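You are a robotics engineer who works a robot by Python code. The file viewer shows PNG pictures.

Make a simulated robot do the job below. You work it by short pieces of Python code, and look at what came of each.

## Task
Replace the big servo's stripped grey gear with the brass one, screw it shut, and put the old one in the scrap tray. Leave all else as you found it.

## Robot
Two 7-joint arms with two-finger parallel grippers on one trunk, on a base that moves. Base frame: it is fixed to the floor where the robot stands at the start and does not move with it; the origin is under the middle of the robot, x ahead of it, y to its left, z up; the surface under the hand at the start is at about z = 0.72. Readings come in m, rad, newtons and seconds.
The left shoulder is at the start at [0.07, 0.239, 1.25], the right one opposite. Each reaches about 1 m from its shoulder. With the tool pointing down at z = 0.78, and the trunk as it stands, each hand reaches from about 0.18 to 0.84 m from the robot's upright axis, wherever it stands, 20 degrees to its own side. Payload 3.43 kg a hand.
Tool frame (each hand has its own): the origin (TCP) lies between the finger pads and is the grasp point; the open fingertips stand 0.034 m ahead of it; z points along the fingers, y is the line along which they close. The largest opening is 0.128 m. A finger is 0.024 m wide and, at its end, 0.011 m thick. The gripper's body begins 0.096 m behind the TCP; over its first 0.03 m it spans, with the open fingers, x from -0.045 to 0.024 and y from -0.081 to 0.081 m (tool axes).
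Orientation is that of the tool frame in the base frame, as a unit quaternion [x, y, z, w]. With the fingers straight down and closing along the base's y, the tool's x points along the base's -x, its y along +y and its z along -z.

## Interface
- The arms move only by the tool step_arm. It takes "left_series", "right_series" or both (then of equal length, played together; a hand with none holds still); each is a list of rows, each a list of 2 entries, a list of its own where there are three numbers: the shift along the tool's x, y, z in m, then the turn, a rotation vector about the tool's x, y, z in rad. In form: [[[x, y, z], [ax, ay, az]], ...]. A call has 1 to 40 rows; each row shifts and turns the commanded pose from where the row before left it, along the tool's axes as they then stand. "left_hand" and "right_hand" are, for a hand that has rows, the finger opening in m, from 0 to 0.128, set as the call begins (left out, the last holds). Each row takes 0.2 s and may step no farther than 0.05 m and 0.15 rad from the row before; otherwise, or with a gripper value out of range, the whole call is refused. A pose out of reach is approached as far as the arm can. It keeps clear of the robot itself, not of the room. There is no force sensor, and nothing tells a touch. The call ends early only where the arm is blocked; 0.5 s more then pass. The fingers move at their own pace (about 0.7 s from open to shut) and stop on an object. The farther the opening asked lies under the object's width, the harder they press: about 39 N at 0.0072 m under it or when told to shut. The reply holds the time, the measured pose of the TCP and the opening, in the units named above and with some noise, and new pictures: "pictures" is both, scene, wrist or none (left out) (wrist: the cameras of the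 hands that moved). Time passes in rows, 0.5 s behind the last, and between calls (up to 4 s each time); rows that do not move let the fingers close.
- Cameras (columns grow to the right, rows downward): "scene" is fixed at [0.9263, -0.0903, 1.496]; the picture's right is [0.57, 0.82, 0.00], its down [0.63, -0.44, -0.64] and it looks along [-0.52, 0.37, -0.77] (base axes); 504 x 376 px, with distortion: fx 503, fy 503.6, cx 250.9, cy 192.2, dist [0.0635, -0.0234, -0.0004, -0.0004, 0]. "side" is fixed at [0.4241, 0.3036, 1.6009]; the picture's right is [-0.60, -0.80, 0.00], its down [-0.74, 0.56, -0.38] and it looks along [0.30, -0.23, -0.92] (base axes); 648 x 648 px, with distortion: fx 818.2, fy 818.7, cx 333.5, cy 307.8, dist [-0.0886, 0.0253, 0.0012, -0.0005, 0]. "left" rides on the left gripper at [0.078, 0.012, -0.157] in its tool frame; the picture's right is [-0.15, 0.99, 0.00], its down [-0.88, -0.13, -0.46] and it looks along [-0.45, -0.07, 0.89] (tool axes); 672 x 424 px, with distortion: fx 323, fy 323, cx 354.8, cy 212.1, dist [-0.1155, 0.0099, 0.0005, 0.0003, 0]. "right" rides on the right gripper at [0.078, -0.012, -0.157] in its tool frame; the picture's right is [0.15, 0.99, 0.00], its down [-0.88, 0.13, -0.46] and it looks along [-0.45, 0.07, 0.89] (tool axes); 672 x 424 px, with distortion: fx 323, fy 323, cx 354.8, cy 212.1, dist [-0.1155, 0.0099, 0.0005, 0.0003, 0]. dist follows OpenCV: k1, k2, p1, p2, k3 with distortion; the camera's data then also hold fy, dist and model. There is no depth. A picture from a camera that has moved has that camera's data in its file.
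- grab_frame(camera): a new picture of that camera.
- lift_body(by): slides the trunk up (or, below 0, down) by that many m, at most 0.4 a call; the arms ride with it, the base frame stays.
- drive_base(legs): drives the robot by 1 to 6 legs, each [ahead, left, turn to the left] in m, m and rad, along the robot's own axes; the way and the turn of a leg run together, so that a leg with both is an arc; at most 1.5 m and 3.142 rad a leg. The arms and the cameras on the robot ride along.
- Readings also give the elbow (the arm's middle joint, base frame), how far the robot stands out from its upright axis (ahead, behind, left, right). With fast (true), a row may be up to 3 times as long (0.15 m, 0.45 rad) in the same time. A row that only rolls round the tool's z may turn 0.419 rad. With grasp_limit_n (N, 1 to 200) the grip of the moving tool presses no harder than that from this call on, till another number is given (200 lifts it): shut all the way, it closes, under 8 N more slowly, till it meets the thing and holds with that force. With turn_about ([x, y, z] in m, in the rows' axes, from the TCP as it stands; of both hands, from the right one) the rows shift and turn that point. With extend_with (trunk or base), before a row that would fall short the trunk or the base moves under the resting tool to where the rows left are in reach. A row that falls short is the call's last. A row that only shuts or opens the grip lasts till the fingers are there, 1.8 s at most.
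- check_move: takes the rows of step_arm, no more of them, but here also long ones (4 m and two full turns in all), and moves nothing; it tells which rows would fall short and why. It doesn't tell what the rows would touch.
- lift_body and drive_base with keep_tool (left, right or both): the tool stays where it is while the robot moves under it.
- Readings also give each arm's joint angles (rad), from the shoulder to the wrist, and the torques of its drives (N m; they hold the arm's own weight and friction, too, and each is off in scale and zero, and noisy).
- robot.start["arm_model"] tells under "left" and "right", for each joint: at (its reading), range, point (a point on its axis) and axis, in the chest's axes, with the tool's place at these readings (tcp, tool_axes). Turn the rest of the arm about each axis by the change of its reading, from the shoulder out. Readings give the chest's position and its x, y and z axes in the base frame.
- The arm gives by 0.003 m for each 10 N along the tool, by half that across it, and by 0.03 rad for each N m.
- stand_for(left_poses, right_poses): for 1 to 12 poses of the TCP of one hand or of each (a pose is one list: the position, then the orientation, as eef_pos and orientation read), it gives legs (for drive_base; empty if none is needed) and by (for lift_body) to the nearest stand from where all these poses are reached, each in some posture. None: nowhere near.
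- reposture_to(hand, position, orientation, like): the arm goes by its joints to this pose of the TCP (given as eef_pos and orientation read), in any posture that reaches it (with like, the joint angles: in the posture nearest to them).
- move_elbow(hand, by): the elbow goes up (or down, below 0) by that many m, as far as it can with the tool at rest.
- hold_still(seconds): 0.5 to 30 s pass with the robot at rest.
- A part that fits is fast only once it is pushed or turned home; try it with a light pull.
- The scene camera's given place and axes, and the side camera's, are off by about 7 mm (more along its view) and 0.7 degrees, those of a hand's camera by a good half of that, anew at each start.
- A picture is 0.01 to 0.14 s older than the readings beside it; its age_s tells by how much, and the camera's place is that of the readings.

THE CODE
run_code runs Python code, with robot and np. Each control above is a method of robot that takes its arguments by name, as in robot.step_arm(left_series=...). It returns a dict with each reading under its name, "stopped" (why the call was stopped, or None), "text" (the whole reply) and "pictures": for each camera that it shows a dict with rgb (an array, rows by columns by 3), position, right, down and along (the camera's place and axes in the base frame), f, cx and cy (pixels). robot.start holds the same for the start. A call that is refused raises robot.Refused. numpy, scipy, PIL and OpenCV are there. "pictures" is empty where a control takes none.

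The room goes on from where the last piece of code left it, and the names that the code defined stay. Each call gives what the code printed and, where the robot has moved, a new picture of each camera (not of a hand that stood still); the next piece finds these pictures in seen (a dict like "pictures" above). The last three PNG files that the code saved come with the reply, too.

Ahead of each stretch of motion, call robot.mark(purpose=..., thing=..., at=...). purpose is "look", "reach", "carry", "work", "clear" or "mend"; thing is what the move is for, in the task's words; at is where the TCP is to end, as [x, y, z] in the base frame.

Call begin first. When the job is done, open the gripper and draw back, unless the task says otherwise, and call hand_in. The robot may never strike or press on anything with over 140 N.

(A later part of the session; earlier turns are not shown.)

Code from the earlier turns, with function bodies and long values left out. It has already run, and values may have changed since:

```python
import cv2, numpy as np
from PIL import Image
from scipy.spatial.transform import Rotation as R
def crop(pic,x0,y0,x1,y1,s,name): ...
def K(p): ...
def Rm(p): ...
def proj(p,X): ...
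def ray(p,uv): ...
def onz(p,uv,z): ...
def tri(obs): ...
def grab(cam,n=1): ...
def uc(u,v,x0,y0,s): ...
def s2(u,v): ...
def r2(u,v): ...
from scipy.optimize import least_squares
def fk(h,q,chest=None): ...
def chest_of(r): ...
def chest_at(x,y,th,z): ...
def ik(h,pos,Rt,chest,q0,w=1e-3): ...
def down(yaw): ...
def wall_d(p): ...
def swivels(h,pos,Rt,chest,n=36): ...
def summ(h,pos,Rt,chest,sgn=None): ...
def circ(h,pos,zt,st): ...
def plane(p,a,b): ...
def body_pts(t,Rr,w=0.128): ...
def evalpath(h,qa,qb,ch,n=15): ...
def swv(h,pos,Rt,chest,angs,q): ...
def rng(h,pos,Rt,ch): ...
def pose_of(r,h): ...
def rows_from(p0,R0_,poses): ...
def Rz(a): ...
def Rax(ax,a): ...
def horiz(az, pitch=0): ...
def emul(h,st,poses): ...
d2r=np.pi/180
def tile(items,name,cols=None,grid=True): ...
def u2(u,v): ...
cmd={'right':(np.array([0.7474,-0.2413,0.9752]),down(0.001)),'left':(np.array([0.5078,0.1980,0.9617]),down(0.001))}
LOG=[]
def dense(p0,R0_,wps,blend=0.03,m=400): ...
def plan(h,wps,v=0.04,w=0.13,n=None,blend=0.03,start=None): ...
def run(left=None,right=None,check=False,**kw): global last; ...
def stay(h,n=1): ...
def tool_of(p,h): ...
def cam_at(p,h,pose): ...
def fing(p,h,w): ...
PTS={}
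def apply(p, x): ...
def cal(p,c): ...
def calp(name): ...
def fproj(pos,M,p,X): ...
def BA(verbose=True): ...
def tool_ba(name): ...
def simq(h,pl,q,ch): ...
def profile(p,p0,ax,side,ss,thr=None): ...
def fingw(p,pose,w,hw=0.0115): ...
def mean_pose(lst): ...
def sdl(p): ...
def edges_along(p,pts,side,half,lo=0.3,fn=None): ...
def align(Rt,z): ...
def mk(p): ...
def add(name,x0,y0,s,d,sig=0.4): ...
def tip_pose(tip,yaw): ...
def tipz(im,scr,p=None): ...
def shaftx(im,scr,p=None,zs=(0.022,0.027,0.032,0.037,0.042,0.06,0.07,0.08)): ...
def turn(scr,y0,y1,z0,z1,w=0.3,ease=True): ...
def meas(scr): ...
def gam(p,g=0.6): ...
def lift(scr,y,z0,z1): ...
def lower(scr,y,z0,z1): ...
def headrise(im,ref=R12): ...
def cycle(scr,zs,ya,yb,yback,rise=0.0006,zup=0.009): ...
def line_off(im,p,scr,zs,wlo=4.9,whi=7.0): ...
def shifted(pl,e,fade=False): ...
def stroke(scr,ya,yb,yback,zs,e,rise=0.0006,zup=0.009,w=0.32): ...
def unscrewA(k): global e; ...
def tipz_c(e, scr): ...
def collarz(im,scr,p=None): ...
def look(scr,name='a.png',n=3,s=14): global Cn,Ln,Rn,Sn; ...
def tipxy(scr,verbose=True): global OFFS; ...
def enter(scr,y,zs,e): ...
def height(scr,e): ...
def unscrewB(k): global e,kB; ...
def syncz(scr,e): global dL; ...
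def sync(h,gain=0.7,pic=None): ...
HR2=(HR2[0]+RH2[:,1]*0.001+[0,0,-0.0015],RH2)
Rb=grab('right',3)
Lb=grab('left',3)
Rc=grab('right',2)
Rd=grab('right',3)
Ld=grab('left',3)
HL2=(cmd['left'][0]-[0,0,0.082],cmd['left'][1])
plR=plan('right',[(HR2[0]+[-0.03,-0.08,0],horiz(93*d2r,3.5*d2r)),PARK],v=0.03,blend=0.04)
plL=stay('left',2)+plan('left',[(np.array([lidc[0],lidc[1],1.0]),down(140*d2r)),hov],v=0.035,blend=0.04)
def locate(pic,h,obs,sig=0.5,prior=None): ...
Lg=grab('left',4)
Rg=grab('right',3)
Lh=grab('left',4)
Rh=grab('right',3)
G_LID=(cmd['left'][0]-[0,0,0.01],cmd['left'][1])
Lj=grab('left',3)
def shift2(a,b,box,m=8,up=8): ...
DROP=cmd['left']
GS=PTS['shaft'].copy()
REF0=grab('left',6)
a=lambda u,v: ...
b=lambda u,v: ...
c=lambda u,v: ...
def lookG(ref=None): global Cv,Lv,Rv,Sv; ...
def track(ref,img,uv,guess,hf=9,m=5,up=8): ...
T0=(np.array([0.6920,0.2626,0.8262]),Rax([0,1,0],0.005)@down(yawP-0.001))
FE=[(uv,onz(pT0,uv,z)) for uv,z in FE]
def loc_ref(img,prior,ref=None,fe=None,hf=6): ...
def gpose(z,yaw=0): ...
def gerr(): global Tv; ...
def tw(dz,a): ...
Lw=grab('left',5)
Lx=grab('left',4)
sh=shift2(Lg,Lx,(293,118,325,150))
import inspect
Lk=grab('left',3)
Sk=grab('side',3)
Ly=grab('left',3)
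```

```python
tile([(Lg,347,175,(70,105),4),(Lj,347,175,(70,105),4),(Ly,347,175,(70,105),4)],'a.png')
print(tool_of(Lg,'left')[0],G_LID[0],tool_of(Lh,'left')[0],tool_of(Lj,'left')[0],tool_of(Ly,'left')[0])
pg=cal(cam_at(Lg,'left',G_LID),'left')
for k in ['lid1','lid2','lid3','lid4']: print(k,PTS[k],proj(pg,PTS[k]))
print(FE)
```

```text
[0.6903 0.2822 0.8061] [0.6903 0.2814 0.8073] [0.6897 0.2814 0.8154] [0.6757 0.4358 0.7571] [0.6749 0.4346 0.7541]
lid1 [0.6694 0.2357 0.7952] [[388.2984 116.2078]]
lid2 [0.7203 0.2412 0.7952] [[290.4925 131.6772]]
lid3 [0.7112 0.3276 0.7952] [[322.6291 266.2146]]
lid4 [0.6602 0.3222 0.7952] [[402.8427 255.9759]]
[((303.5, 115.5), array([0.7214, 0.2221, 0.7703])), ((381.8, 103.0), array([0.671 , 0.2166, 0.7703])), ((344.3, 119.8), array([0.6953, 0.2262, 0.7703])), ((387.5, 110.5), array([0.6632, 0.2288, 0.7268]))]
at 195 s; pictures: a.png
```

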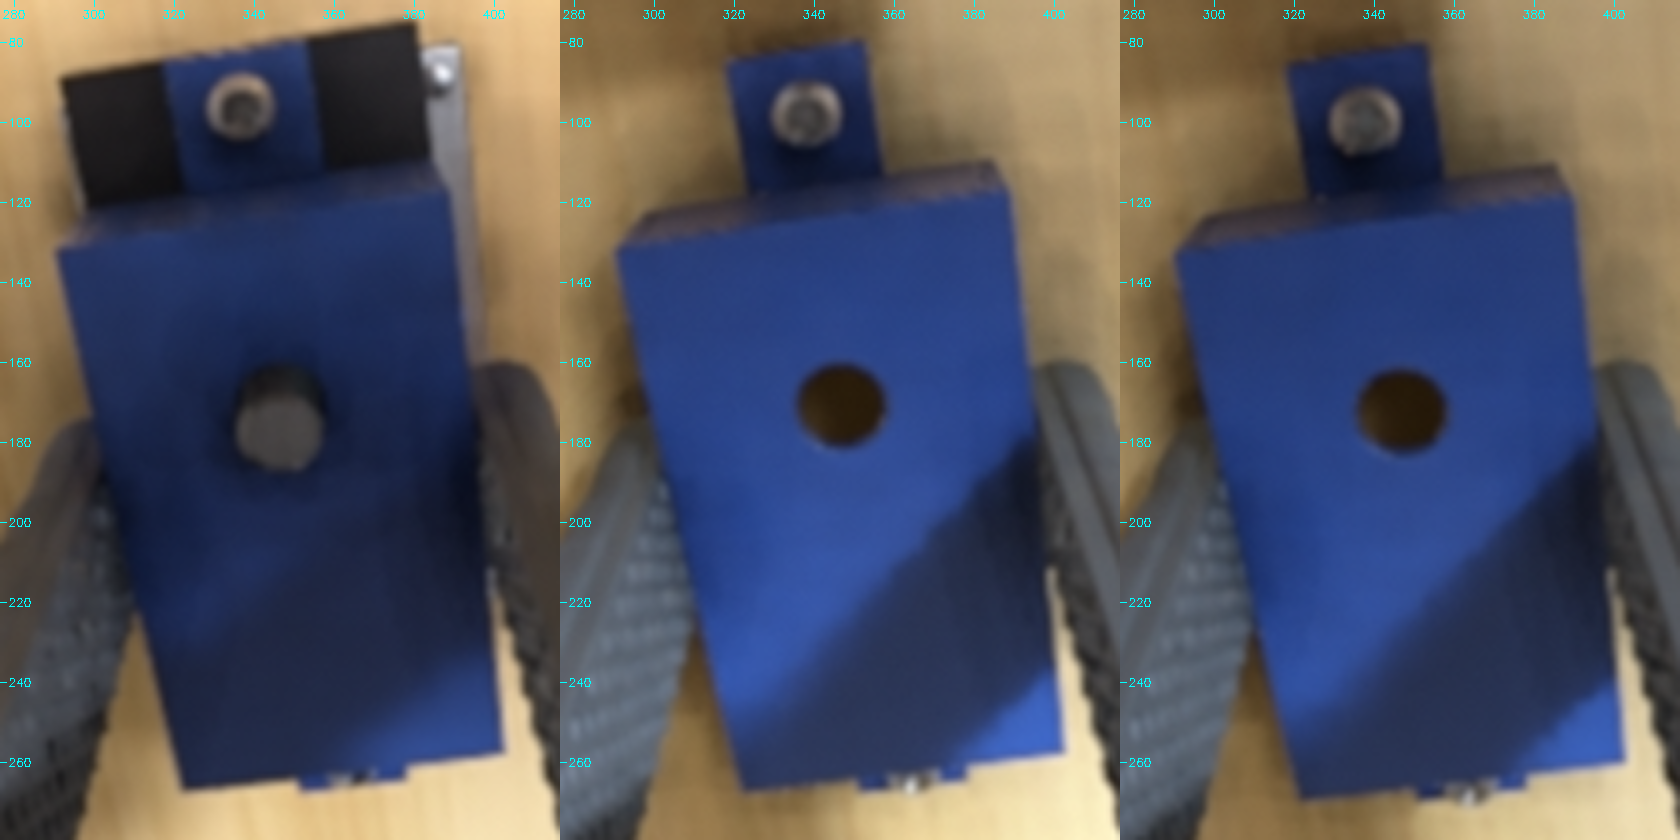

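```python
LF=[((290.5,131.7),0.7952),((388.3,116.5),0.7952),((322,267.2),0.7952),((402.5,257.3),0.7952),((347,171),0.7952),((318,84.3),0.7733),((352.5,79.5),0.7733)]
def lidfit(img,ref=Lj,T0=G_LID):
    p0=cal(cam_at(ref,'left',T0),'left'); X=np.array([onz(p0,*uv,z) for uv,z in LF]); ob=[]
    for uv,z in LF:
        q,mx=track(ref,img,uv,uv,hf=7 if uv[0]!=347 else 15,m=5); ob.append(q); print('  ',uv,np.round(q-uv,2),round(mx,2))
    ob=np.array(ob)
    mk=lambda x:(T0[0]+x[:3],R.from_rotvec(x[3:]).as_matrix()@T0[1])
    f=lambda x:np.r_[((proj(cal(cam_at(img,'left',mk(x)),'left'),X)-ob)/0.2).ravel(),x[:3]/0.003,x[3:]/0.005]
    s=least_squares(f,np.zeros(6),x_scale=1e-3); print(np.round(s.x*1000,2),np.round(s.fun[:-6]*0.2,1)); return mk(s.x)
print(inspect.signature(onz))
try: G_LID2=lidfit(Ly)
except Exception as e: print(e)
```

```text
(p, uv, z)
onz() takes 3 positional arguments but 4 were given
at 195 s; pictures: none, as the robot has not moved
```

```python
def lidfit(img,ref=Lj,T0=G_LID):
    p0=cal(cam_at(ref,'left',T0),'left'); X=np.array([np.ravel(onz(p0,uv,z)) for uv,z in LF]); ob=[]
    for uv,z in LF:
        q,mx=track(ref,img,uv,uv,hf=7 if uv[0]!=347 else 15,m=5); ob.append(q); print('  ',uv,np.round(q-uv,2),round(mx,2))
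    ob=np.array(ob)
    mk=lambda x:(T0[0]+x[:3],R.from_rotvec(x[3:]).as_matrix()@T0[1])
    f=lambda x:np.r_[((proj(cal(cam_at(img,'left',mk(x)),'left'),X)-ob)/0.2).ravel(),x[:3]/0.003,x[3:]/0.005]
    s=least_squares(f,np.zeros(6),x_scale=1e-3); print(np.round(s.x*1000,2),np.round(s.fun[:-6]*0.2,1)); return mk(s.x)
G_LID2=lidfit(Ly)
# where was the hand, measured against the flange, at the first grip?
print(np.round(G_LID[0],4),np.round(G_LID2[0],4))
print(np.round(T0[0],4), tool_of(REF0,'left')[0])
tile([(REF0,347,175,(110,105),3),(Lh,347,175,(110,105),3)],'a.png')
```

```text
(290.5, 131.7) [-0.25  0.88] 1.0
   (388.3, 116.5) [0.88 1.25] 1.0
   (322, 267.2) [-0.62  2.12] 1.0
   (402.5, 257.3) [0.38 2.38] 0.99
   (347, 171) [0.25 1.5 ] 1.0
   (318, 84.3) [0.12 1.12] 0.98
   (352.5, 79.5) [0.25 0.88] 0.99
[ 0.06 -0.22 -1.83 -4.75  1.55  3.37] [ 0.   0.2 -0.2 -0.   0.2  0.1 -0.1 -0.1 -0.1  0.   0.  -0.3  0.2  0. ]
[0.6903 0.2814 0.8073] [0.6904 0.2812 0.8055]
[0.692  0.2626 0.8262] [0.6928 0.2645 0.8249]
at 195 s; pictures: a.png
```

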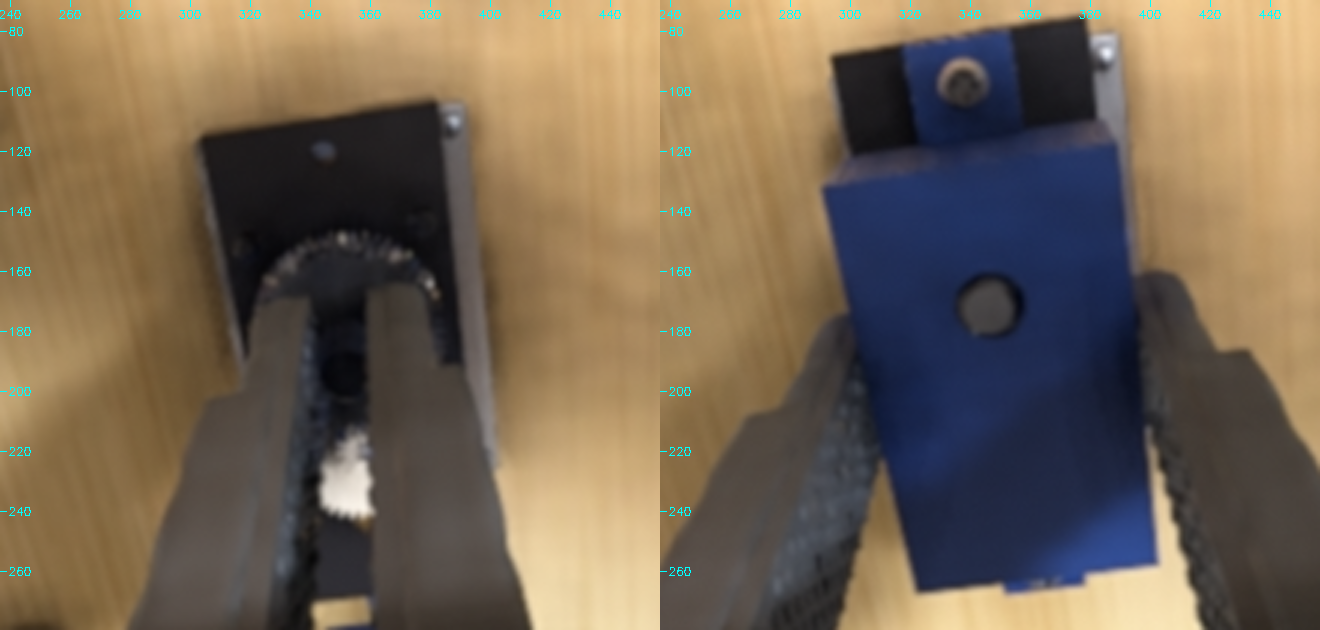

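```python
sync('left',pic=Ly)
c=cmd['left']; hz=np.array([0,0,1.])
hovS=(G_LID2[0]+0.025*hz,G_LID2[1])
robot.mark(purpose='carry',thing='servo lid',at=[float(x) for x in G_LID2[0]])
pl=plan('left',[(np.r_[c[0][:2],0.80],c[1]),(np.r_[c[0][0]+0.002,c[0][1]-0.015,0.872],c[1]),(np.r_[G_LID2[0][:2],0.872],G_LID2[1]),hovS],v=0.026,blend=0.02)
print(len(pl)); print(np.round([p for p,_ in pl],3))
print(run(left=pl,check=True))
```

```text
sync left [-0.3 -0.8 -2.6] [-4. -1.  4.]
14
[[0.675 0.435 0.764]
 [0.675 0.435 0.783]
 [0.675 0.433 0.807]
 [0.676 0.429 0.83 ]
 [0.677 0.424 0.853]
 [0.678 0.41  0.871]
 [0.68  0.386 0.872]
 [0.683 0.363 0.872]
 [0.685 0.339 0.872]
 [0.687 0.316 0.872]
 [0.689 0.292 0.871]
 [0.69  0.281 0.852]
 [0.69  0.281 0.836]
 [0.69  0.281 0.83 ]]
every row is in reach
at 195 s; pictures: scene, side
```

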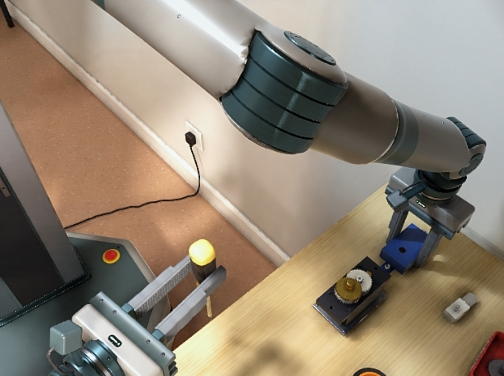

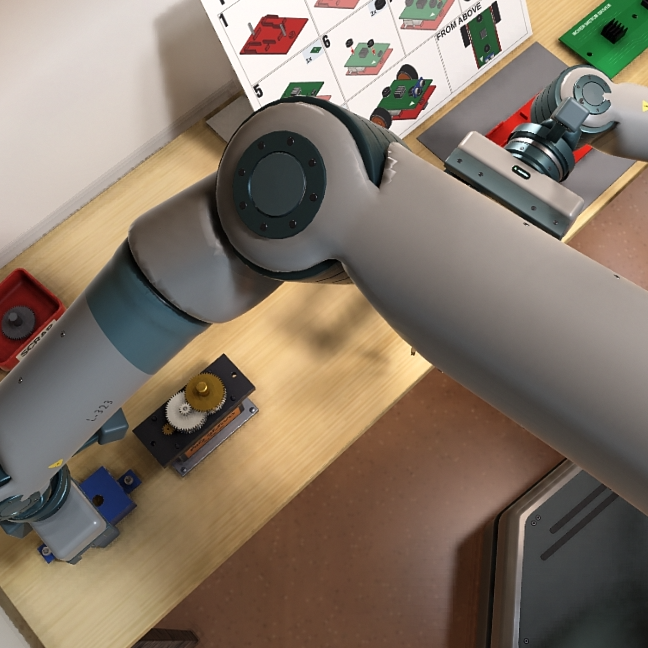

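```python
run(left=pl)
Lz=grab('left',4); Rz_=grab('right',3); Cz=grab('scene',3); Sz=grab('side',3)
pg=cal(cam_at(Lg,'left',G_LID),'left')
FG=[((292,88.5),0.7703),((380.5,75.5),0.7703),((387,88),0.7268)]
FG=[(uv,np.ravel(onz(pg,uv,z))) for uv,z in FG]; print(FG)
Th=loc_ref(Lh,mean_pose([tool_of(Lh,'left')]),Lg,FG,hf=5)
Tz=loc_ref(Lz,mean_pose([tool_of(Lz,'left'),cmd['left']]),Lg,FG,hf=5)
Tz2=loc_ref(Lz,mean_pose([tool_of(Lz,'left'),cmd['left']]),REF0,[FE[0],FE[1],FE[3]],hf=5)
G3=lidfit(Lz)
pz=cal(cam_at(Lz,'left',Tz),'left')
tile([(Lh,347,150,(70,80),6),(Lz,347,150,(70,80),6,[proj(pz,X)[0] for _,X in FG]+[proj(pz,GS)[0]])],'a.png')
```

```text
t=198.2 left n=14 cmd [0.6904 0.2812 0.8305] err mm [-0.8 -0.5  0. ] mrad [ 2. -1. -2.] w 0.0514 q [ 1.65 -0.22  2.2   1.7  -1.57 -0.96  0.22] tq [26.31, -0.1, -8.08, -1.78, 0.23, -0.06, -0.04] elbow [0.6232, 0.013, 1.2622] trunk 1.2495
[((292, 88.5), array([0.7217, 0.2219, 0.7703])), ((380.5, 75.5), array([0.6713, 0.2174, 0.7703])), ((387, 88), array([0.6637, 0.2289, 0.7268]))]
  tracked 3
  located [0.6901 0.2807 0.8164] vs cmd mm [ -0.3  -0.4 -14.1] mrad [ 6.  2. -4.] rms px 0.15
  tracked 3
  located [0.6907 0.2809 0.8311] vs cmd mm [ 0.3 -0.3  0.7] mrad [ 1. -0. -0.] rms px 0.23
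  tracked 3
  located [0.6901 0.2804 0.8334] vs cmd mm [-0.2 -0.8  2.9] mrad [0. 1. 0.] rms px 0.23
   (290.5, 131.7) [0.25 2.25] 0.93
   (388.3, 116.5) [1.75 5.  ] 0.86
   (322, 267.2) [0.   1.75] 0.83
   (402.5, 257.3) [0.38 2.12] 0.99
   (347, 171) [0.12 1.5 ] 0.92
   (318, 84.3) [5.  1.5] 0.24
   (352.5, 79.5) [-5.    1.25] 0.33
[ 0.09 -1.35 -0.3   5.86  0.54  3.58] [ 0.3  0.2 -1.2 -2.2  0.  -0.2 -0.5 -0.3  0.2  0.9 -4.4  0.6  5.6  1. ]
at 198 s; pictures: scene, left, side, a.png
```

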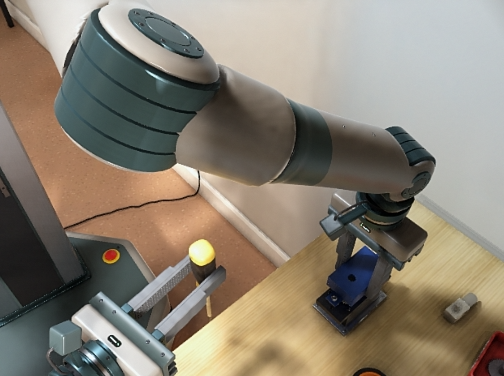

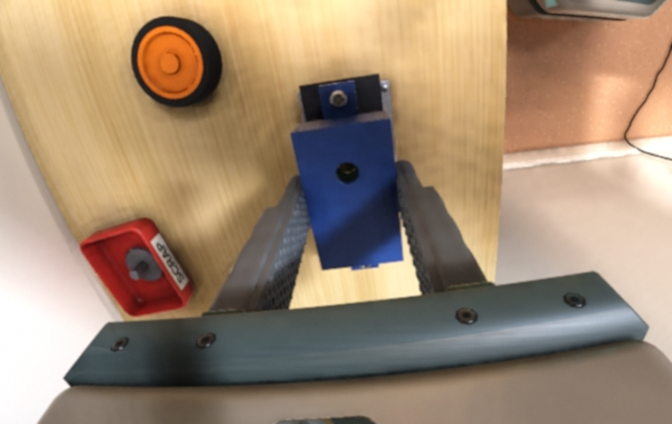

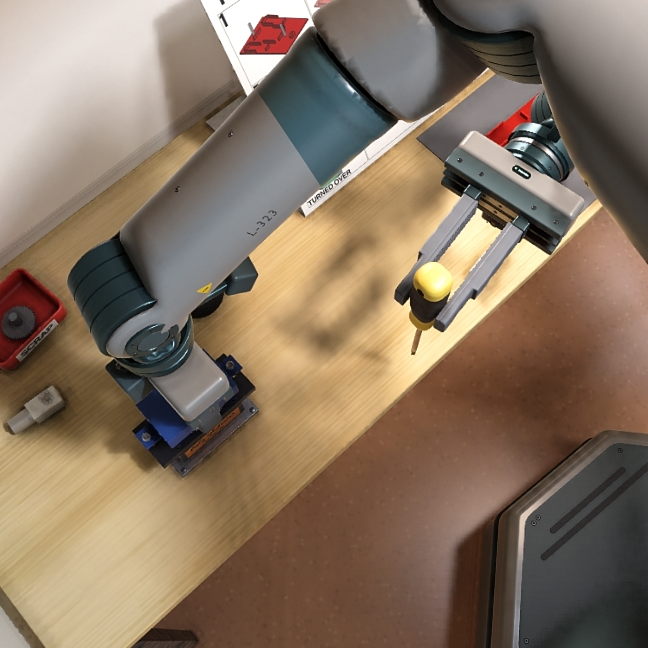

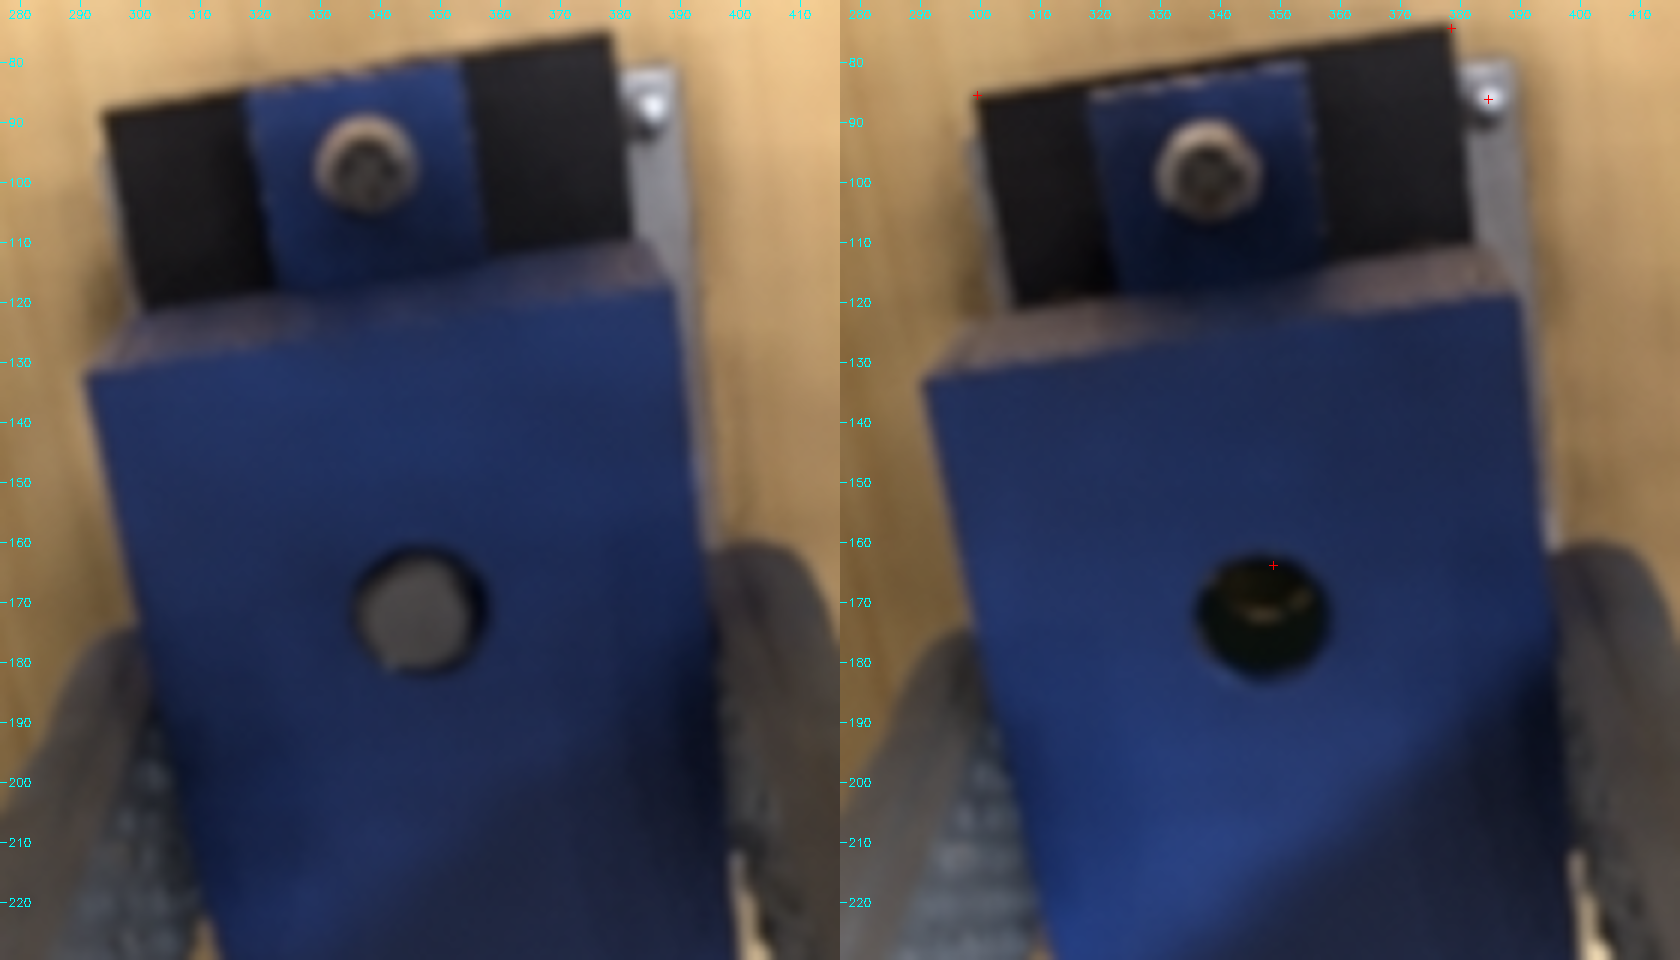

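```python
e=Tz[0]-cmd['left'][0]; print(e)
tg=(G_LID2[0]-e*np.array([1,1,0.7]),G_LID2[1])
run(left=plan('left',[(tg[0]+0.006*hz,tg[1])],n=5))
La1=grab('left',4); Ra1=grab('right',3); Ca1=grab('scene',3); Sa1=grab('side',3)
Ta=loc_ref(La1,mean_pose([tool_of(La1,'left'),cmd['left']]),Lg,FG,hf=5)
print(shift2(Lz,La1,(300,200,400,275)),shift2(Lz,La1,(322,84,354,112)))
tile([(Lg,347,150,(70,80),4),(Lh,347,150,(70,80),4),(La1,347,150,(70,80),4),(gam(Rg,0.6),452,238,(35,30),8),(gam(Rh,0.6),452,238,(35,30),8),(gam(Ra1,0.6),452,238,(35,30),8)],'a.png',cols=3)
```

```text
[ 0.0003 -0.0003  0.0007]
t=199.8 left n=5 cmd [0.6901 0.2814 0.811 ] err mm [-0.5 -1.4  0.1] mrad [ 2. -1. -2.] w 0.0514 q [ 1.62 -0.22  2.21  1.68 -1.55 -0.95  0.22] tq [26.15, 0.28, -7.43, -1.09, 0.26, -0.2, 0.01] elbow [0.6247, 0.0106, 1.2523] trunk 1.2495
  tracked 3
  located [0.6897 0.2799 0.8125] vs cmd mm [-0.3 -1.6  1.5] mrad [ 1. -0. -0.] rms px 0.18
[ 0.    -0.125  0.99 ] [0.    0.125 0.98 ]
at 200 s; pictures: scene, left, side, a.png
```

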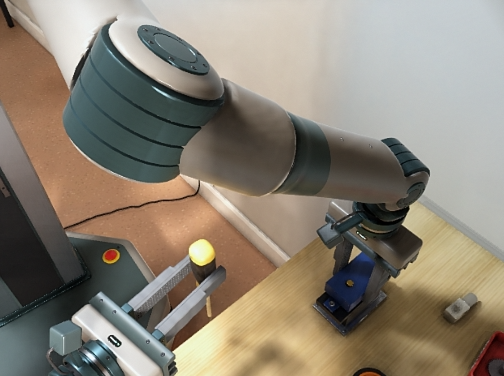

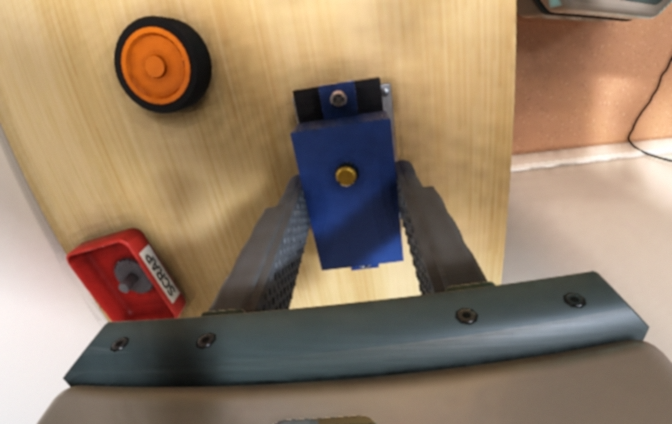

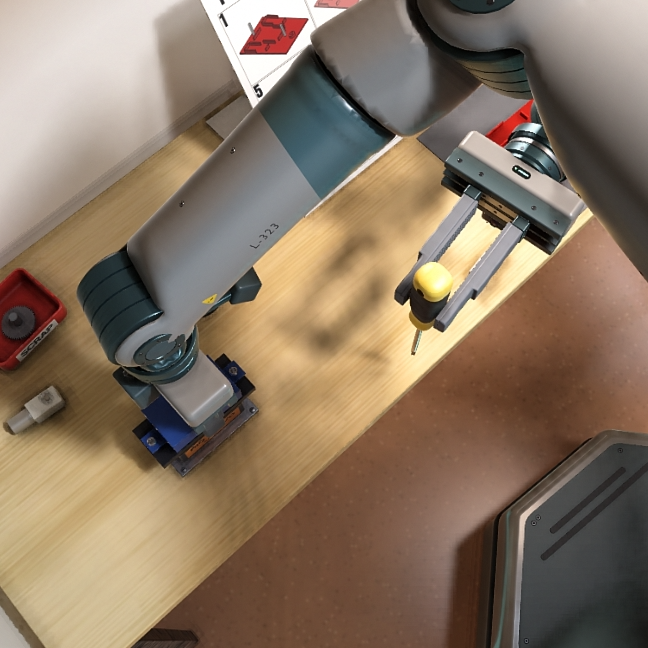

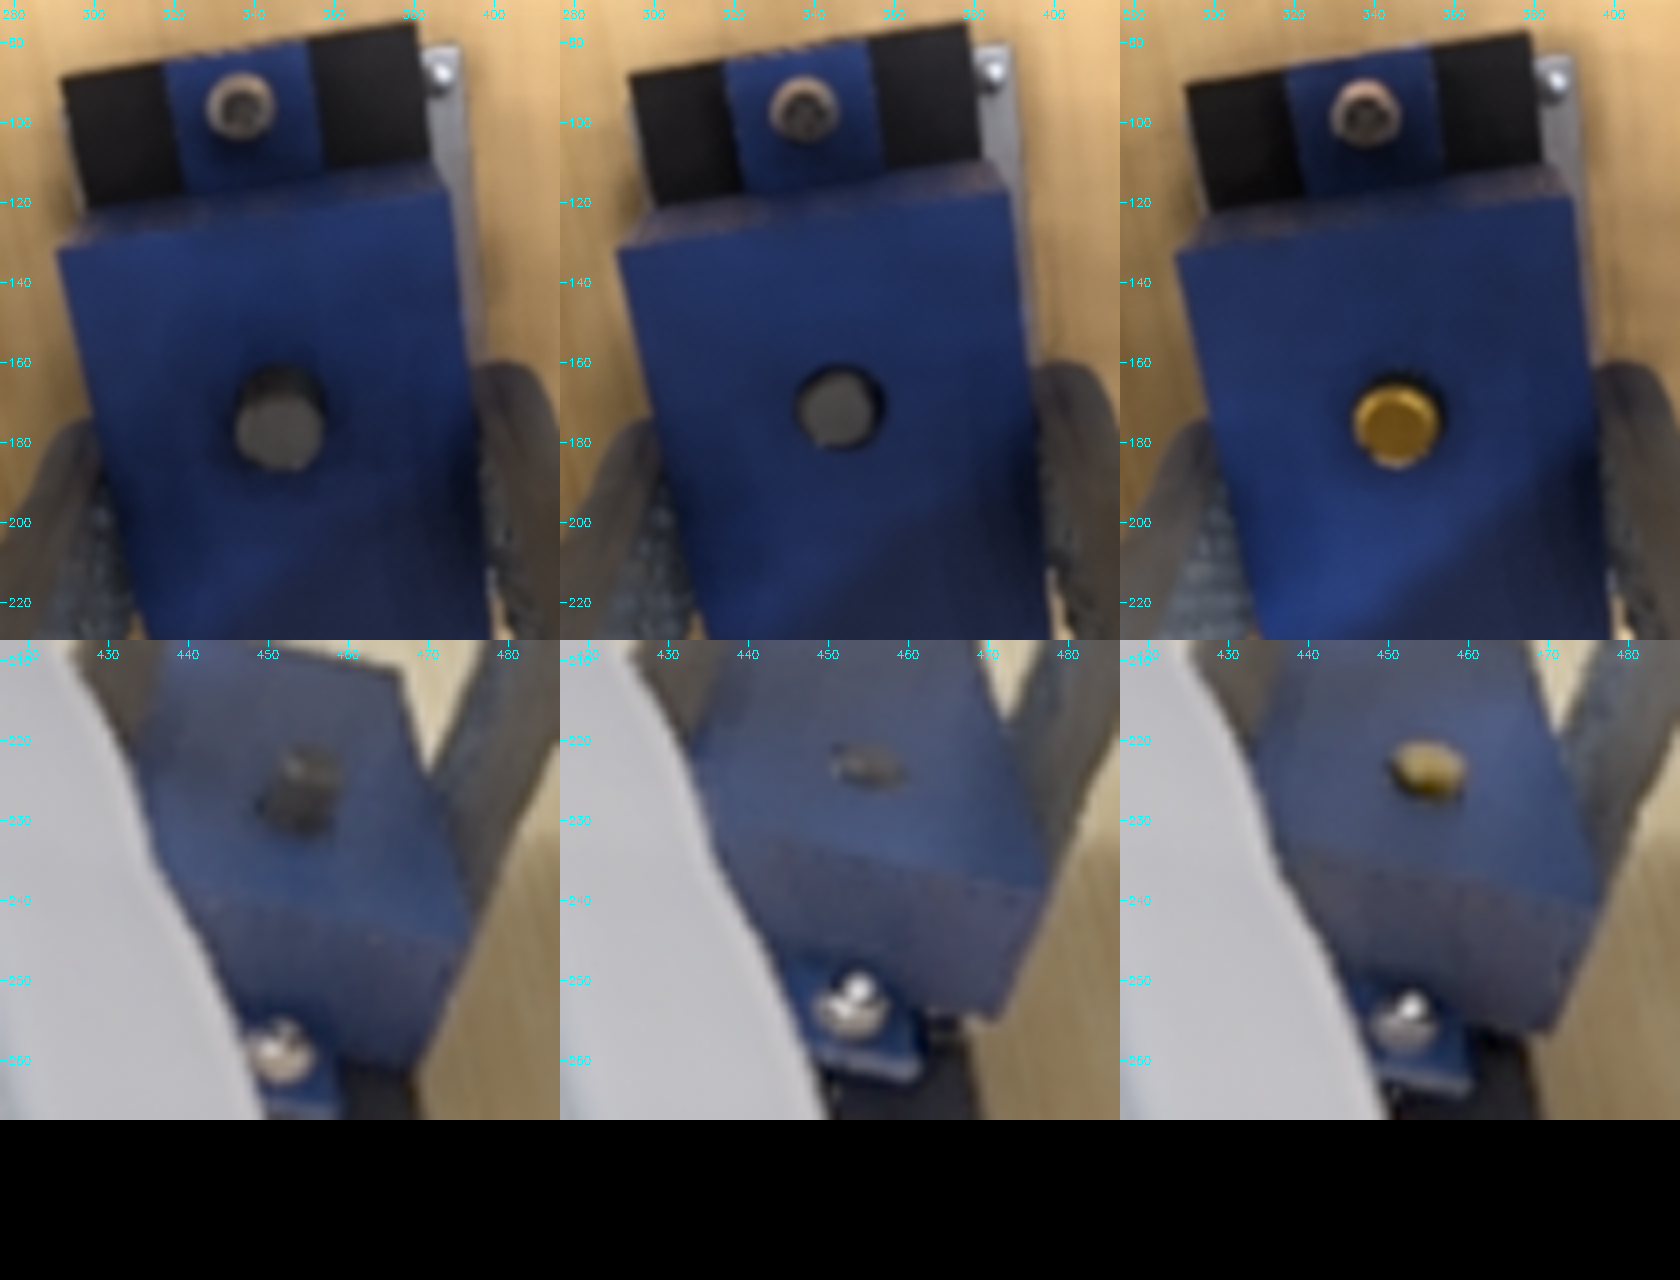

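```python
c=cmd['left']; p1=c[0]+[0.0005,0.0010,-0.002]; p2=c[0]+[0.0005,0.0011,-0.008]
run(left=[(p1,c[1]),((p1+p2)/2,c[1]),(p2*0.85+p1*0.15,c[1]),(p2,c[1])])
La2=grab('left',4); Ra2=grab('right',3); Ca2=grab('scene',3); Sa2=grab('side',3)
Ta=loc_ref(La2,mean_pose([tool_of(La2,'left'),cmd['left']]),Lg,FG,hf=5)
print(shift2(Lz,La2,(300,200,400,275)),shift2(Lz,La2,(322,84,354,112)))
print('R lid',shift2(Rg,Ra2,(440,236,480,268)),'R servo',shift2(Rg,Ra2,(455,268,490,300)))
tile([(Lg,347,130,(70,70),5),(La2,347,130,(70,70),5),(gam(Rg,0.6),458,250,(35,35),10),(gam(Ra2,0.6),458,250,(35,35),10)],'a.png',cols=2)
```

```text
t=200.8 left n=4 cmd [0.6906 0.2825 0.803 ] err mm [ 0.3 -0.8  1.9] mrad [ 2. -1. -2.] w 0.0514 q [ 1.6  -0.21  2.21  1.66 -1.54 -0.94  0.22] tq [25.78, -0.72, -6.68, -1.96, 0.25, -0.09, -0.04] elbow [0.6247, 0.0167, 1.2419] trunk 1.2495
  tracked 3
  located [0.6906 0.2812 0.8045] vs cmd mm [ 0.  -1.4  1.5] mrad [ 1. -0. -0.] rms px 0.14
[0.    0.125 0.98 ] [-0.625 -0.5    0.94 ]
R lid [0.    0.125 0.99 ] R servo [ 0.    -0.125  0.97 ]
at 201 s; pictures: scene, left, side, a.png
```

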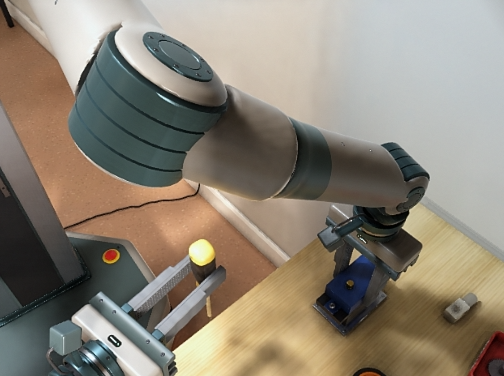

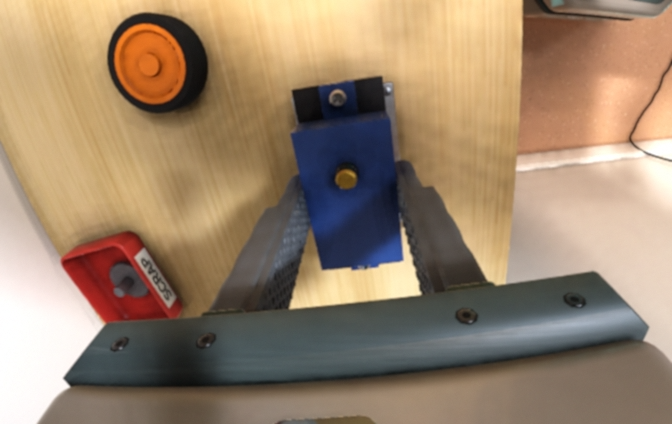

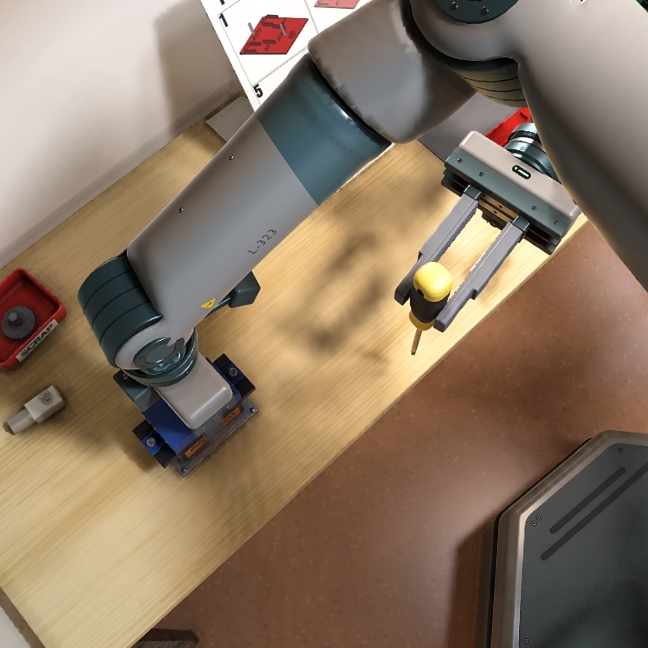

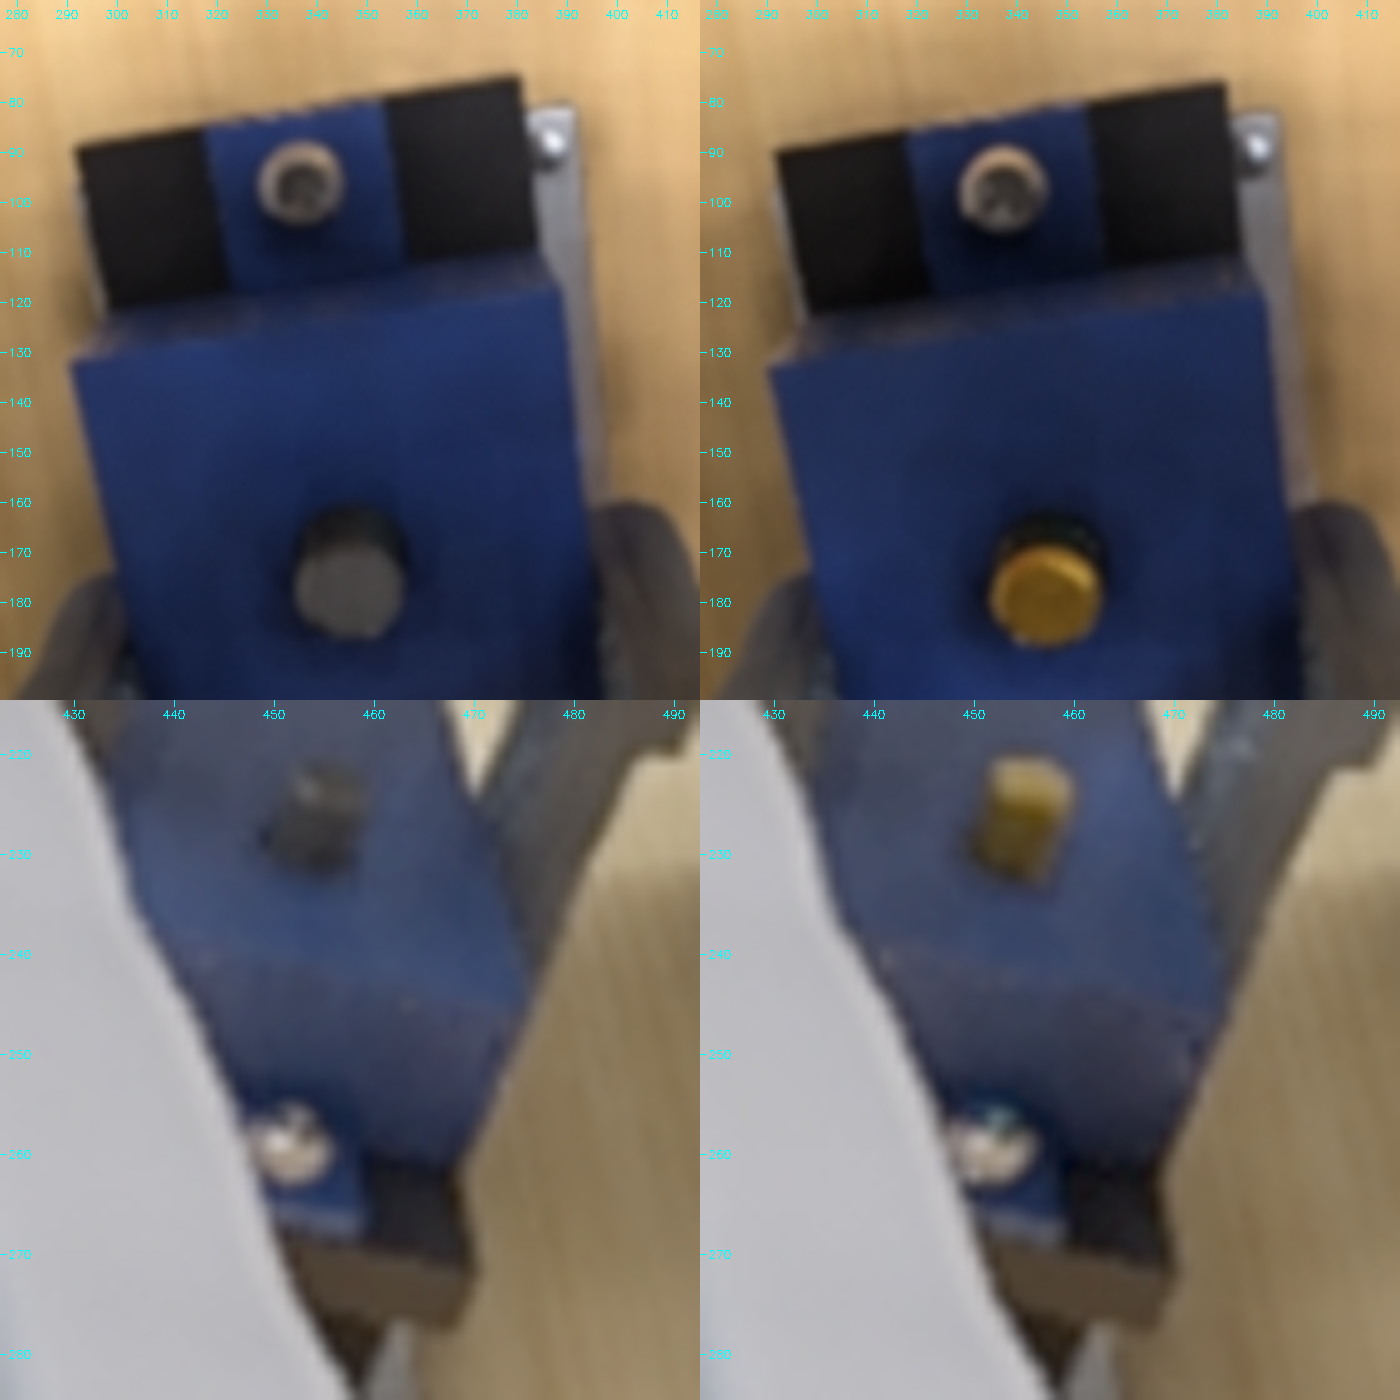

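```python
print('HL2',np.round(HL2[0],4),np.round(HL2[1],4)); print('HR2',np.round(HR2[0],4),np.round(HR2[1],4))
for nm_ in ['Ra','Rb','Rc','Rd']: 
    t_=tool_of(globals()[nm_],'right'); print(nm_,np.round(t_[0],4),np.round(R.from_matrix(t_[1]@HR2[1].T).as_rotvec()*1000))
for nm_ in ['La','Lb','Ld']: 
    t_=tool_of(globals()[nm_],'left'); print(nm_,np.round(t_[0],4),np.round(R.from_matrix(t_[1]@HL2[1].T).as_rotvec()*1000))
for h_,c_,r_ in LOG:
    if 150<r_['time']<168: print(r_['time'],h_,np.round(c_[0],4),np.round(r_[h_+'_eef_pos'],4),r_[h_+'_width'])
tile([(Rb,345,140,(110,130),3),(Rc,345,140,(110,130),3),(Rd,345,140,(110,130),3),(Ra2,345,140,(110,130),3),(Lb,345,190,(110,130),3),(Ld,345,190,(110,130),3)],'a.png',cols=3)
```

```text
HL2 [0.6983 0.2269 0.9806] [[ 0.9962 -0.0865 -0.0038]
 [-0.0865 -0.9962 -0.0005]
 [-0.0037  0.0008 -1.    ]]
HR2 [0.6973 0.2085 0.9647] [[ 0.0053  0.9962  0.087 ]
 [ 0.0608 -0.0872  0.9943]
 [ 0.9981  0.     -0.061 ]]
Ra [0.6968 0.2081 0.9662] [2. 1. 1.]
Rb [0.6957 0.2088 0.9646] [ 2.  1. -1.]
Rc [0.6948 0.21   0.9642] [-0.  3. -0.]
Rd [0.6962 0.2084 0.9637] [0. 3. 1.]
La [0.6974 0.2276 0.9809] [ 2. -1.  0.]
Lb [0.697  0.2274 0.9805] [1. 1. 1.]
Ld [0.6983 0.2269 1.0615] [0. 2. 0.]
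150.8 left [0.6903 0.2817 0.86  ] [0.6914 0.2819 0.8623] 0.0801
150.8 right [0.6049 0.0417 0.9162] [0.6036 0.0411 0.9171] 0.0328
152.4 left [0.6903 0.2817 0.8088] [0.69   0.2816 0.8069] 0.066
153.5 left [0.6903 0.2817 0.8088] [0.6903 0.2816 0.807 ] 0.0515
154.7 left [0.6903 0.2817 0.8188] [0.6901 0.281  0.8164] 0.0515
158.4 left [0.6745 0.435  0.7705] [0.6754 0.4349 0.7701] 0.0515
159.4 left [0.6745 0.435  0.7577] [0.6756 0.4338 0.7562] 0.0515
159.9 left [0.6745 0.435  0.7577] [0.6757 0.436  0.7561] 0.0677
161.1 left [0.6754 0.4359 0.8316] [0.6747 0.4353 0.8308] 0.0677
163.2 left [0.6917 0.2638 0.856 ] [0.693  0.2639 0.8573] 0.0279
164.9 left [0.6917 0.2638 0.8265] [0.6923 0.2624 0.8265] 0.0218
165.8 left [0.6923 0.2638 0.8257] [0.6922 0.2624 0.8262] 0.0159
166.4 left [0.6923 0.2638 0.8257] [0.6924 0.2624 0.826 ] 0.0103
167.7 left [0.6923 0.2638 0.8427] [0.6923 0.2617 0.8433] 0.0103
at 201 s; pictures: a.png
```

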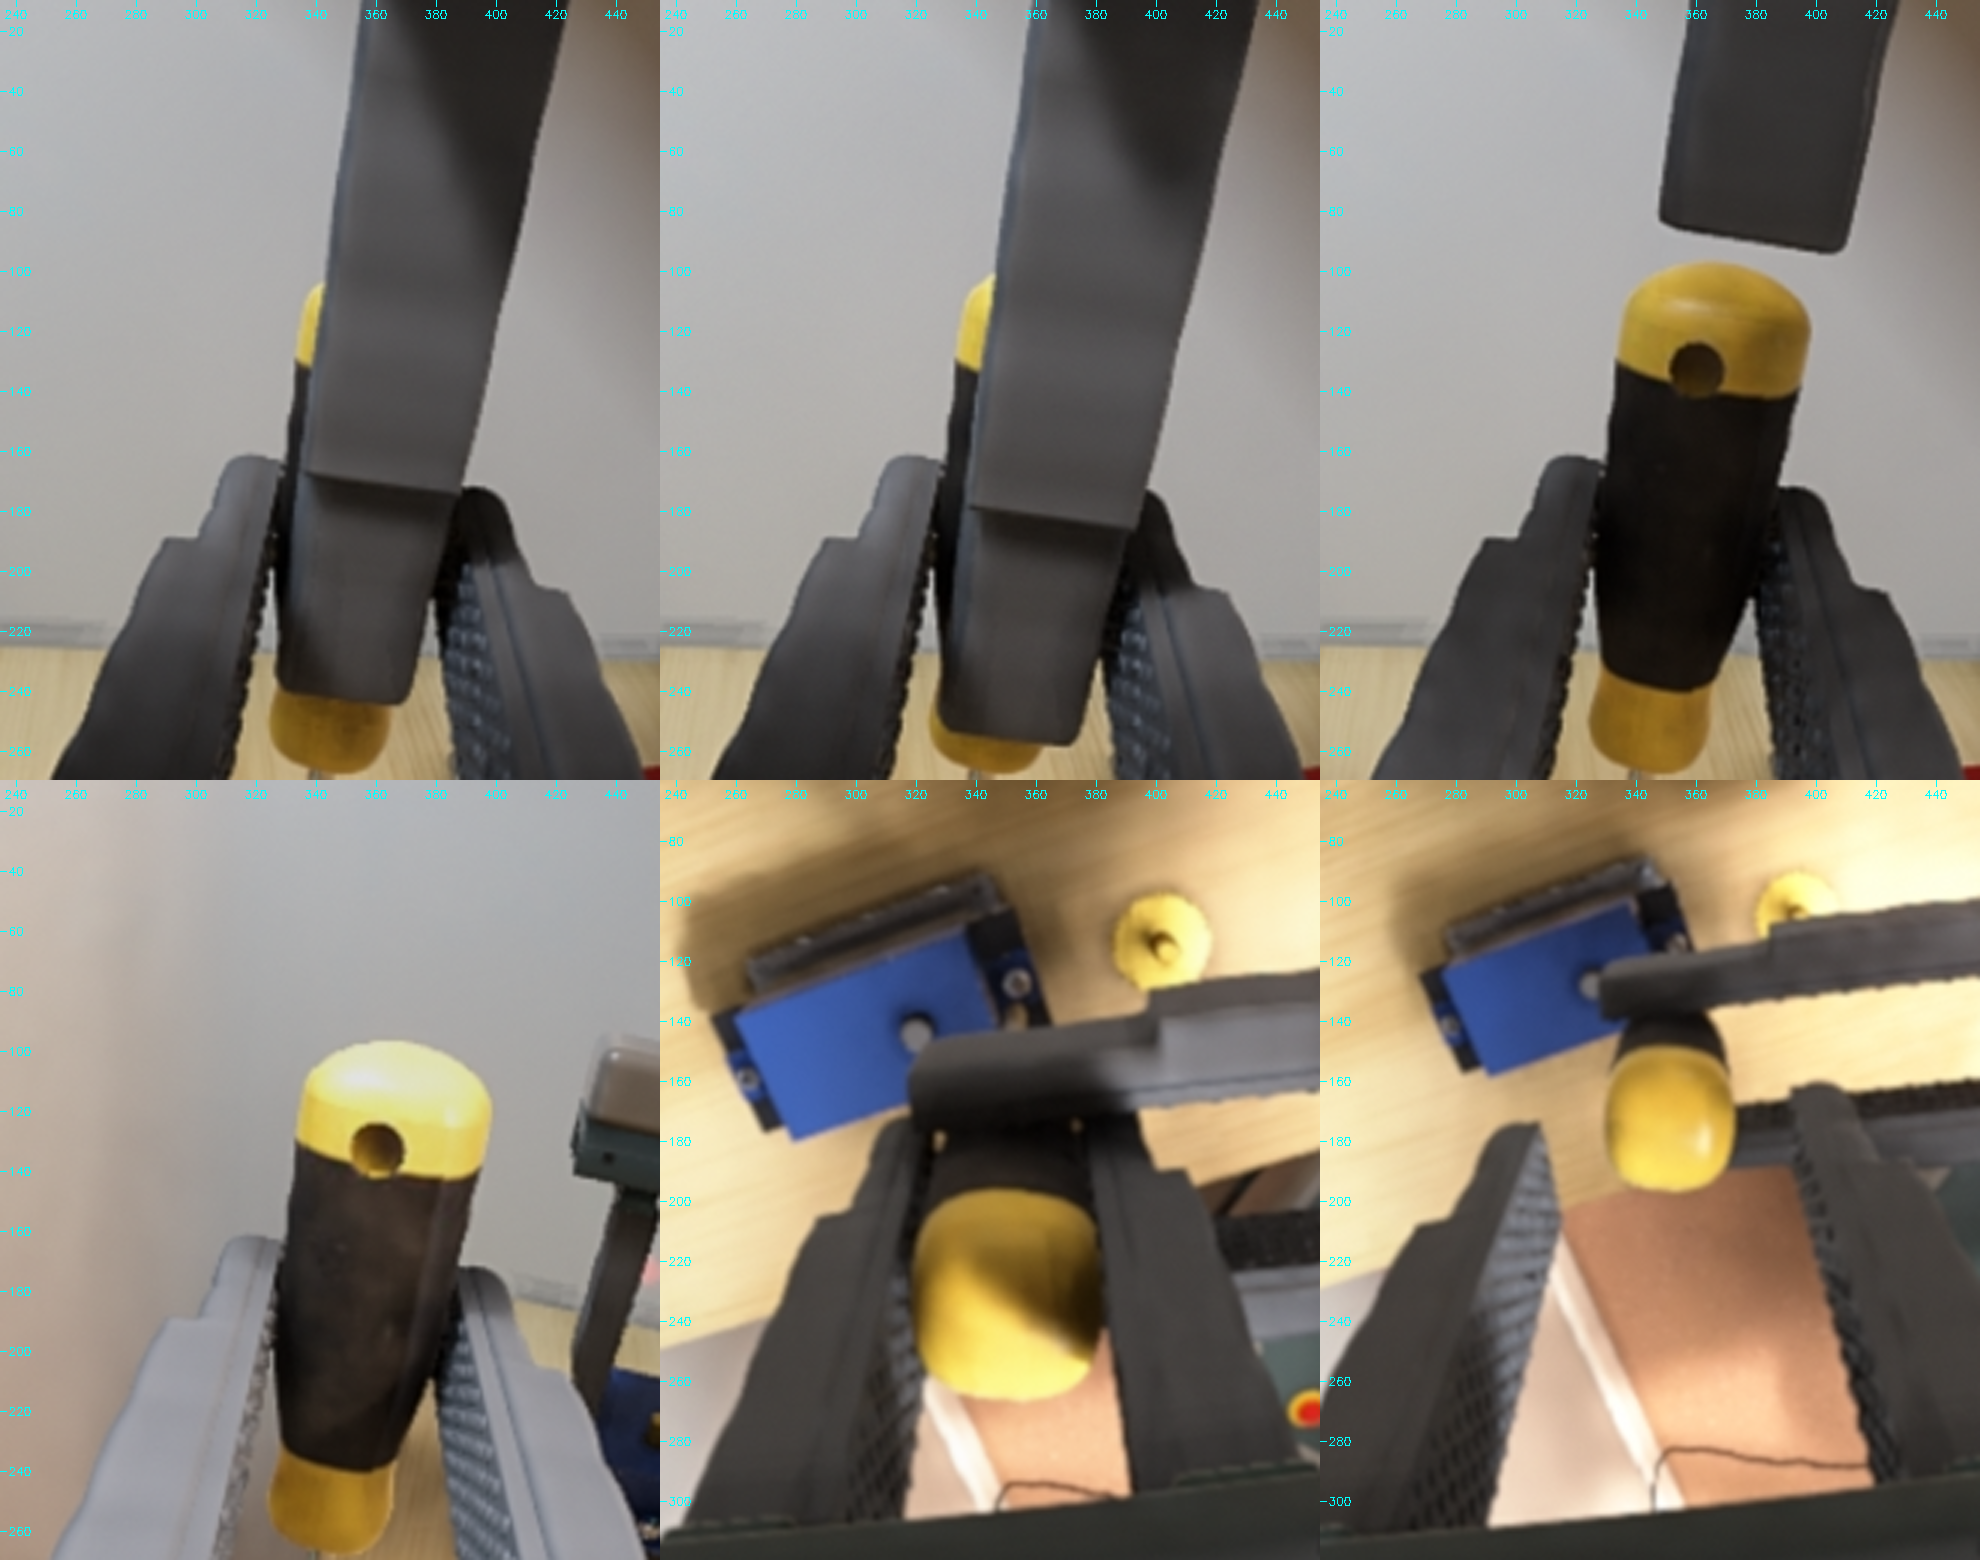

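```python
cmd['left']=(cmd['left'][0]+np.array([0,-0.0008,0.0012]),cmd['left'][1])
c=cmd['left']; HLu=(HL2[0]+0.082*hz,HL2[1])
plL=stay('left',2)+plan('left',[(c[0]+0.06*hz,c[1]),(np.array([0.693,0.272,1.03]),down(d2r(150))),HLu],v=0.032,w=0.13)
plR=plan('right',[HR2],v=0.028)
n_=len(plL)+2; plR=stay('right',n_-len(plR))+plR
for i in range(n_):
    l_=plL[min(i,len(plL)-1)]; print(i,np.round(l_[0],3),np.round(plR[i][0],3))
print(run(left=plL,right=plR,check=True))
```

```text
Traceback (most recent call last):
  File "code84", line 3, in <module>
    plL=stay('left',2)+plan('left',[(c[0]+0.06*hz,c[1]),(np.array([0.693,0.272,1.03]),down(d2r(150))),HLu],v=0.032,w=0.13)
                                                                                           ~~~^^^^^
TypeError: 'float' object is not callable
at 201 s; pictures: none, as the robot has not moved
```

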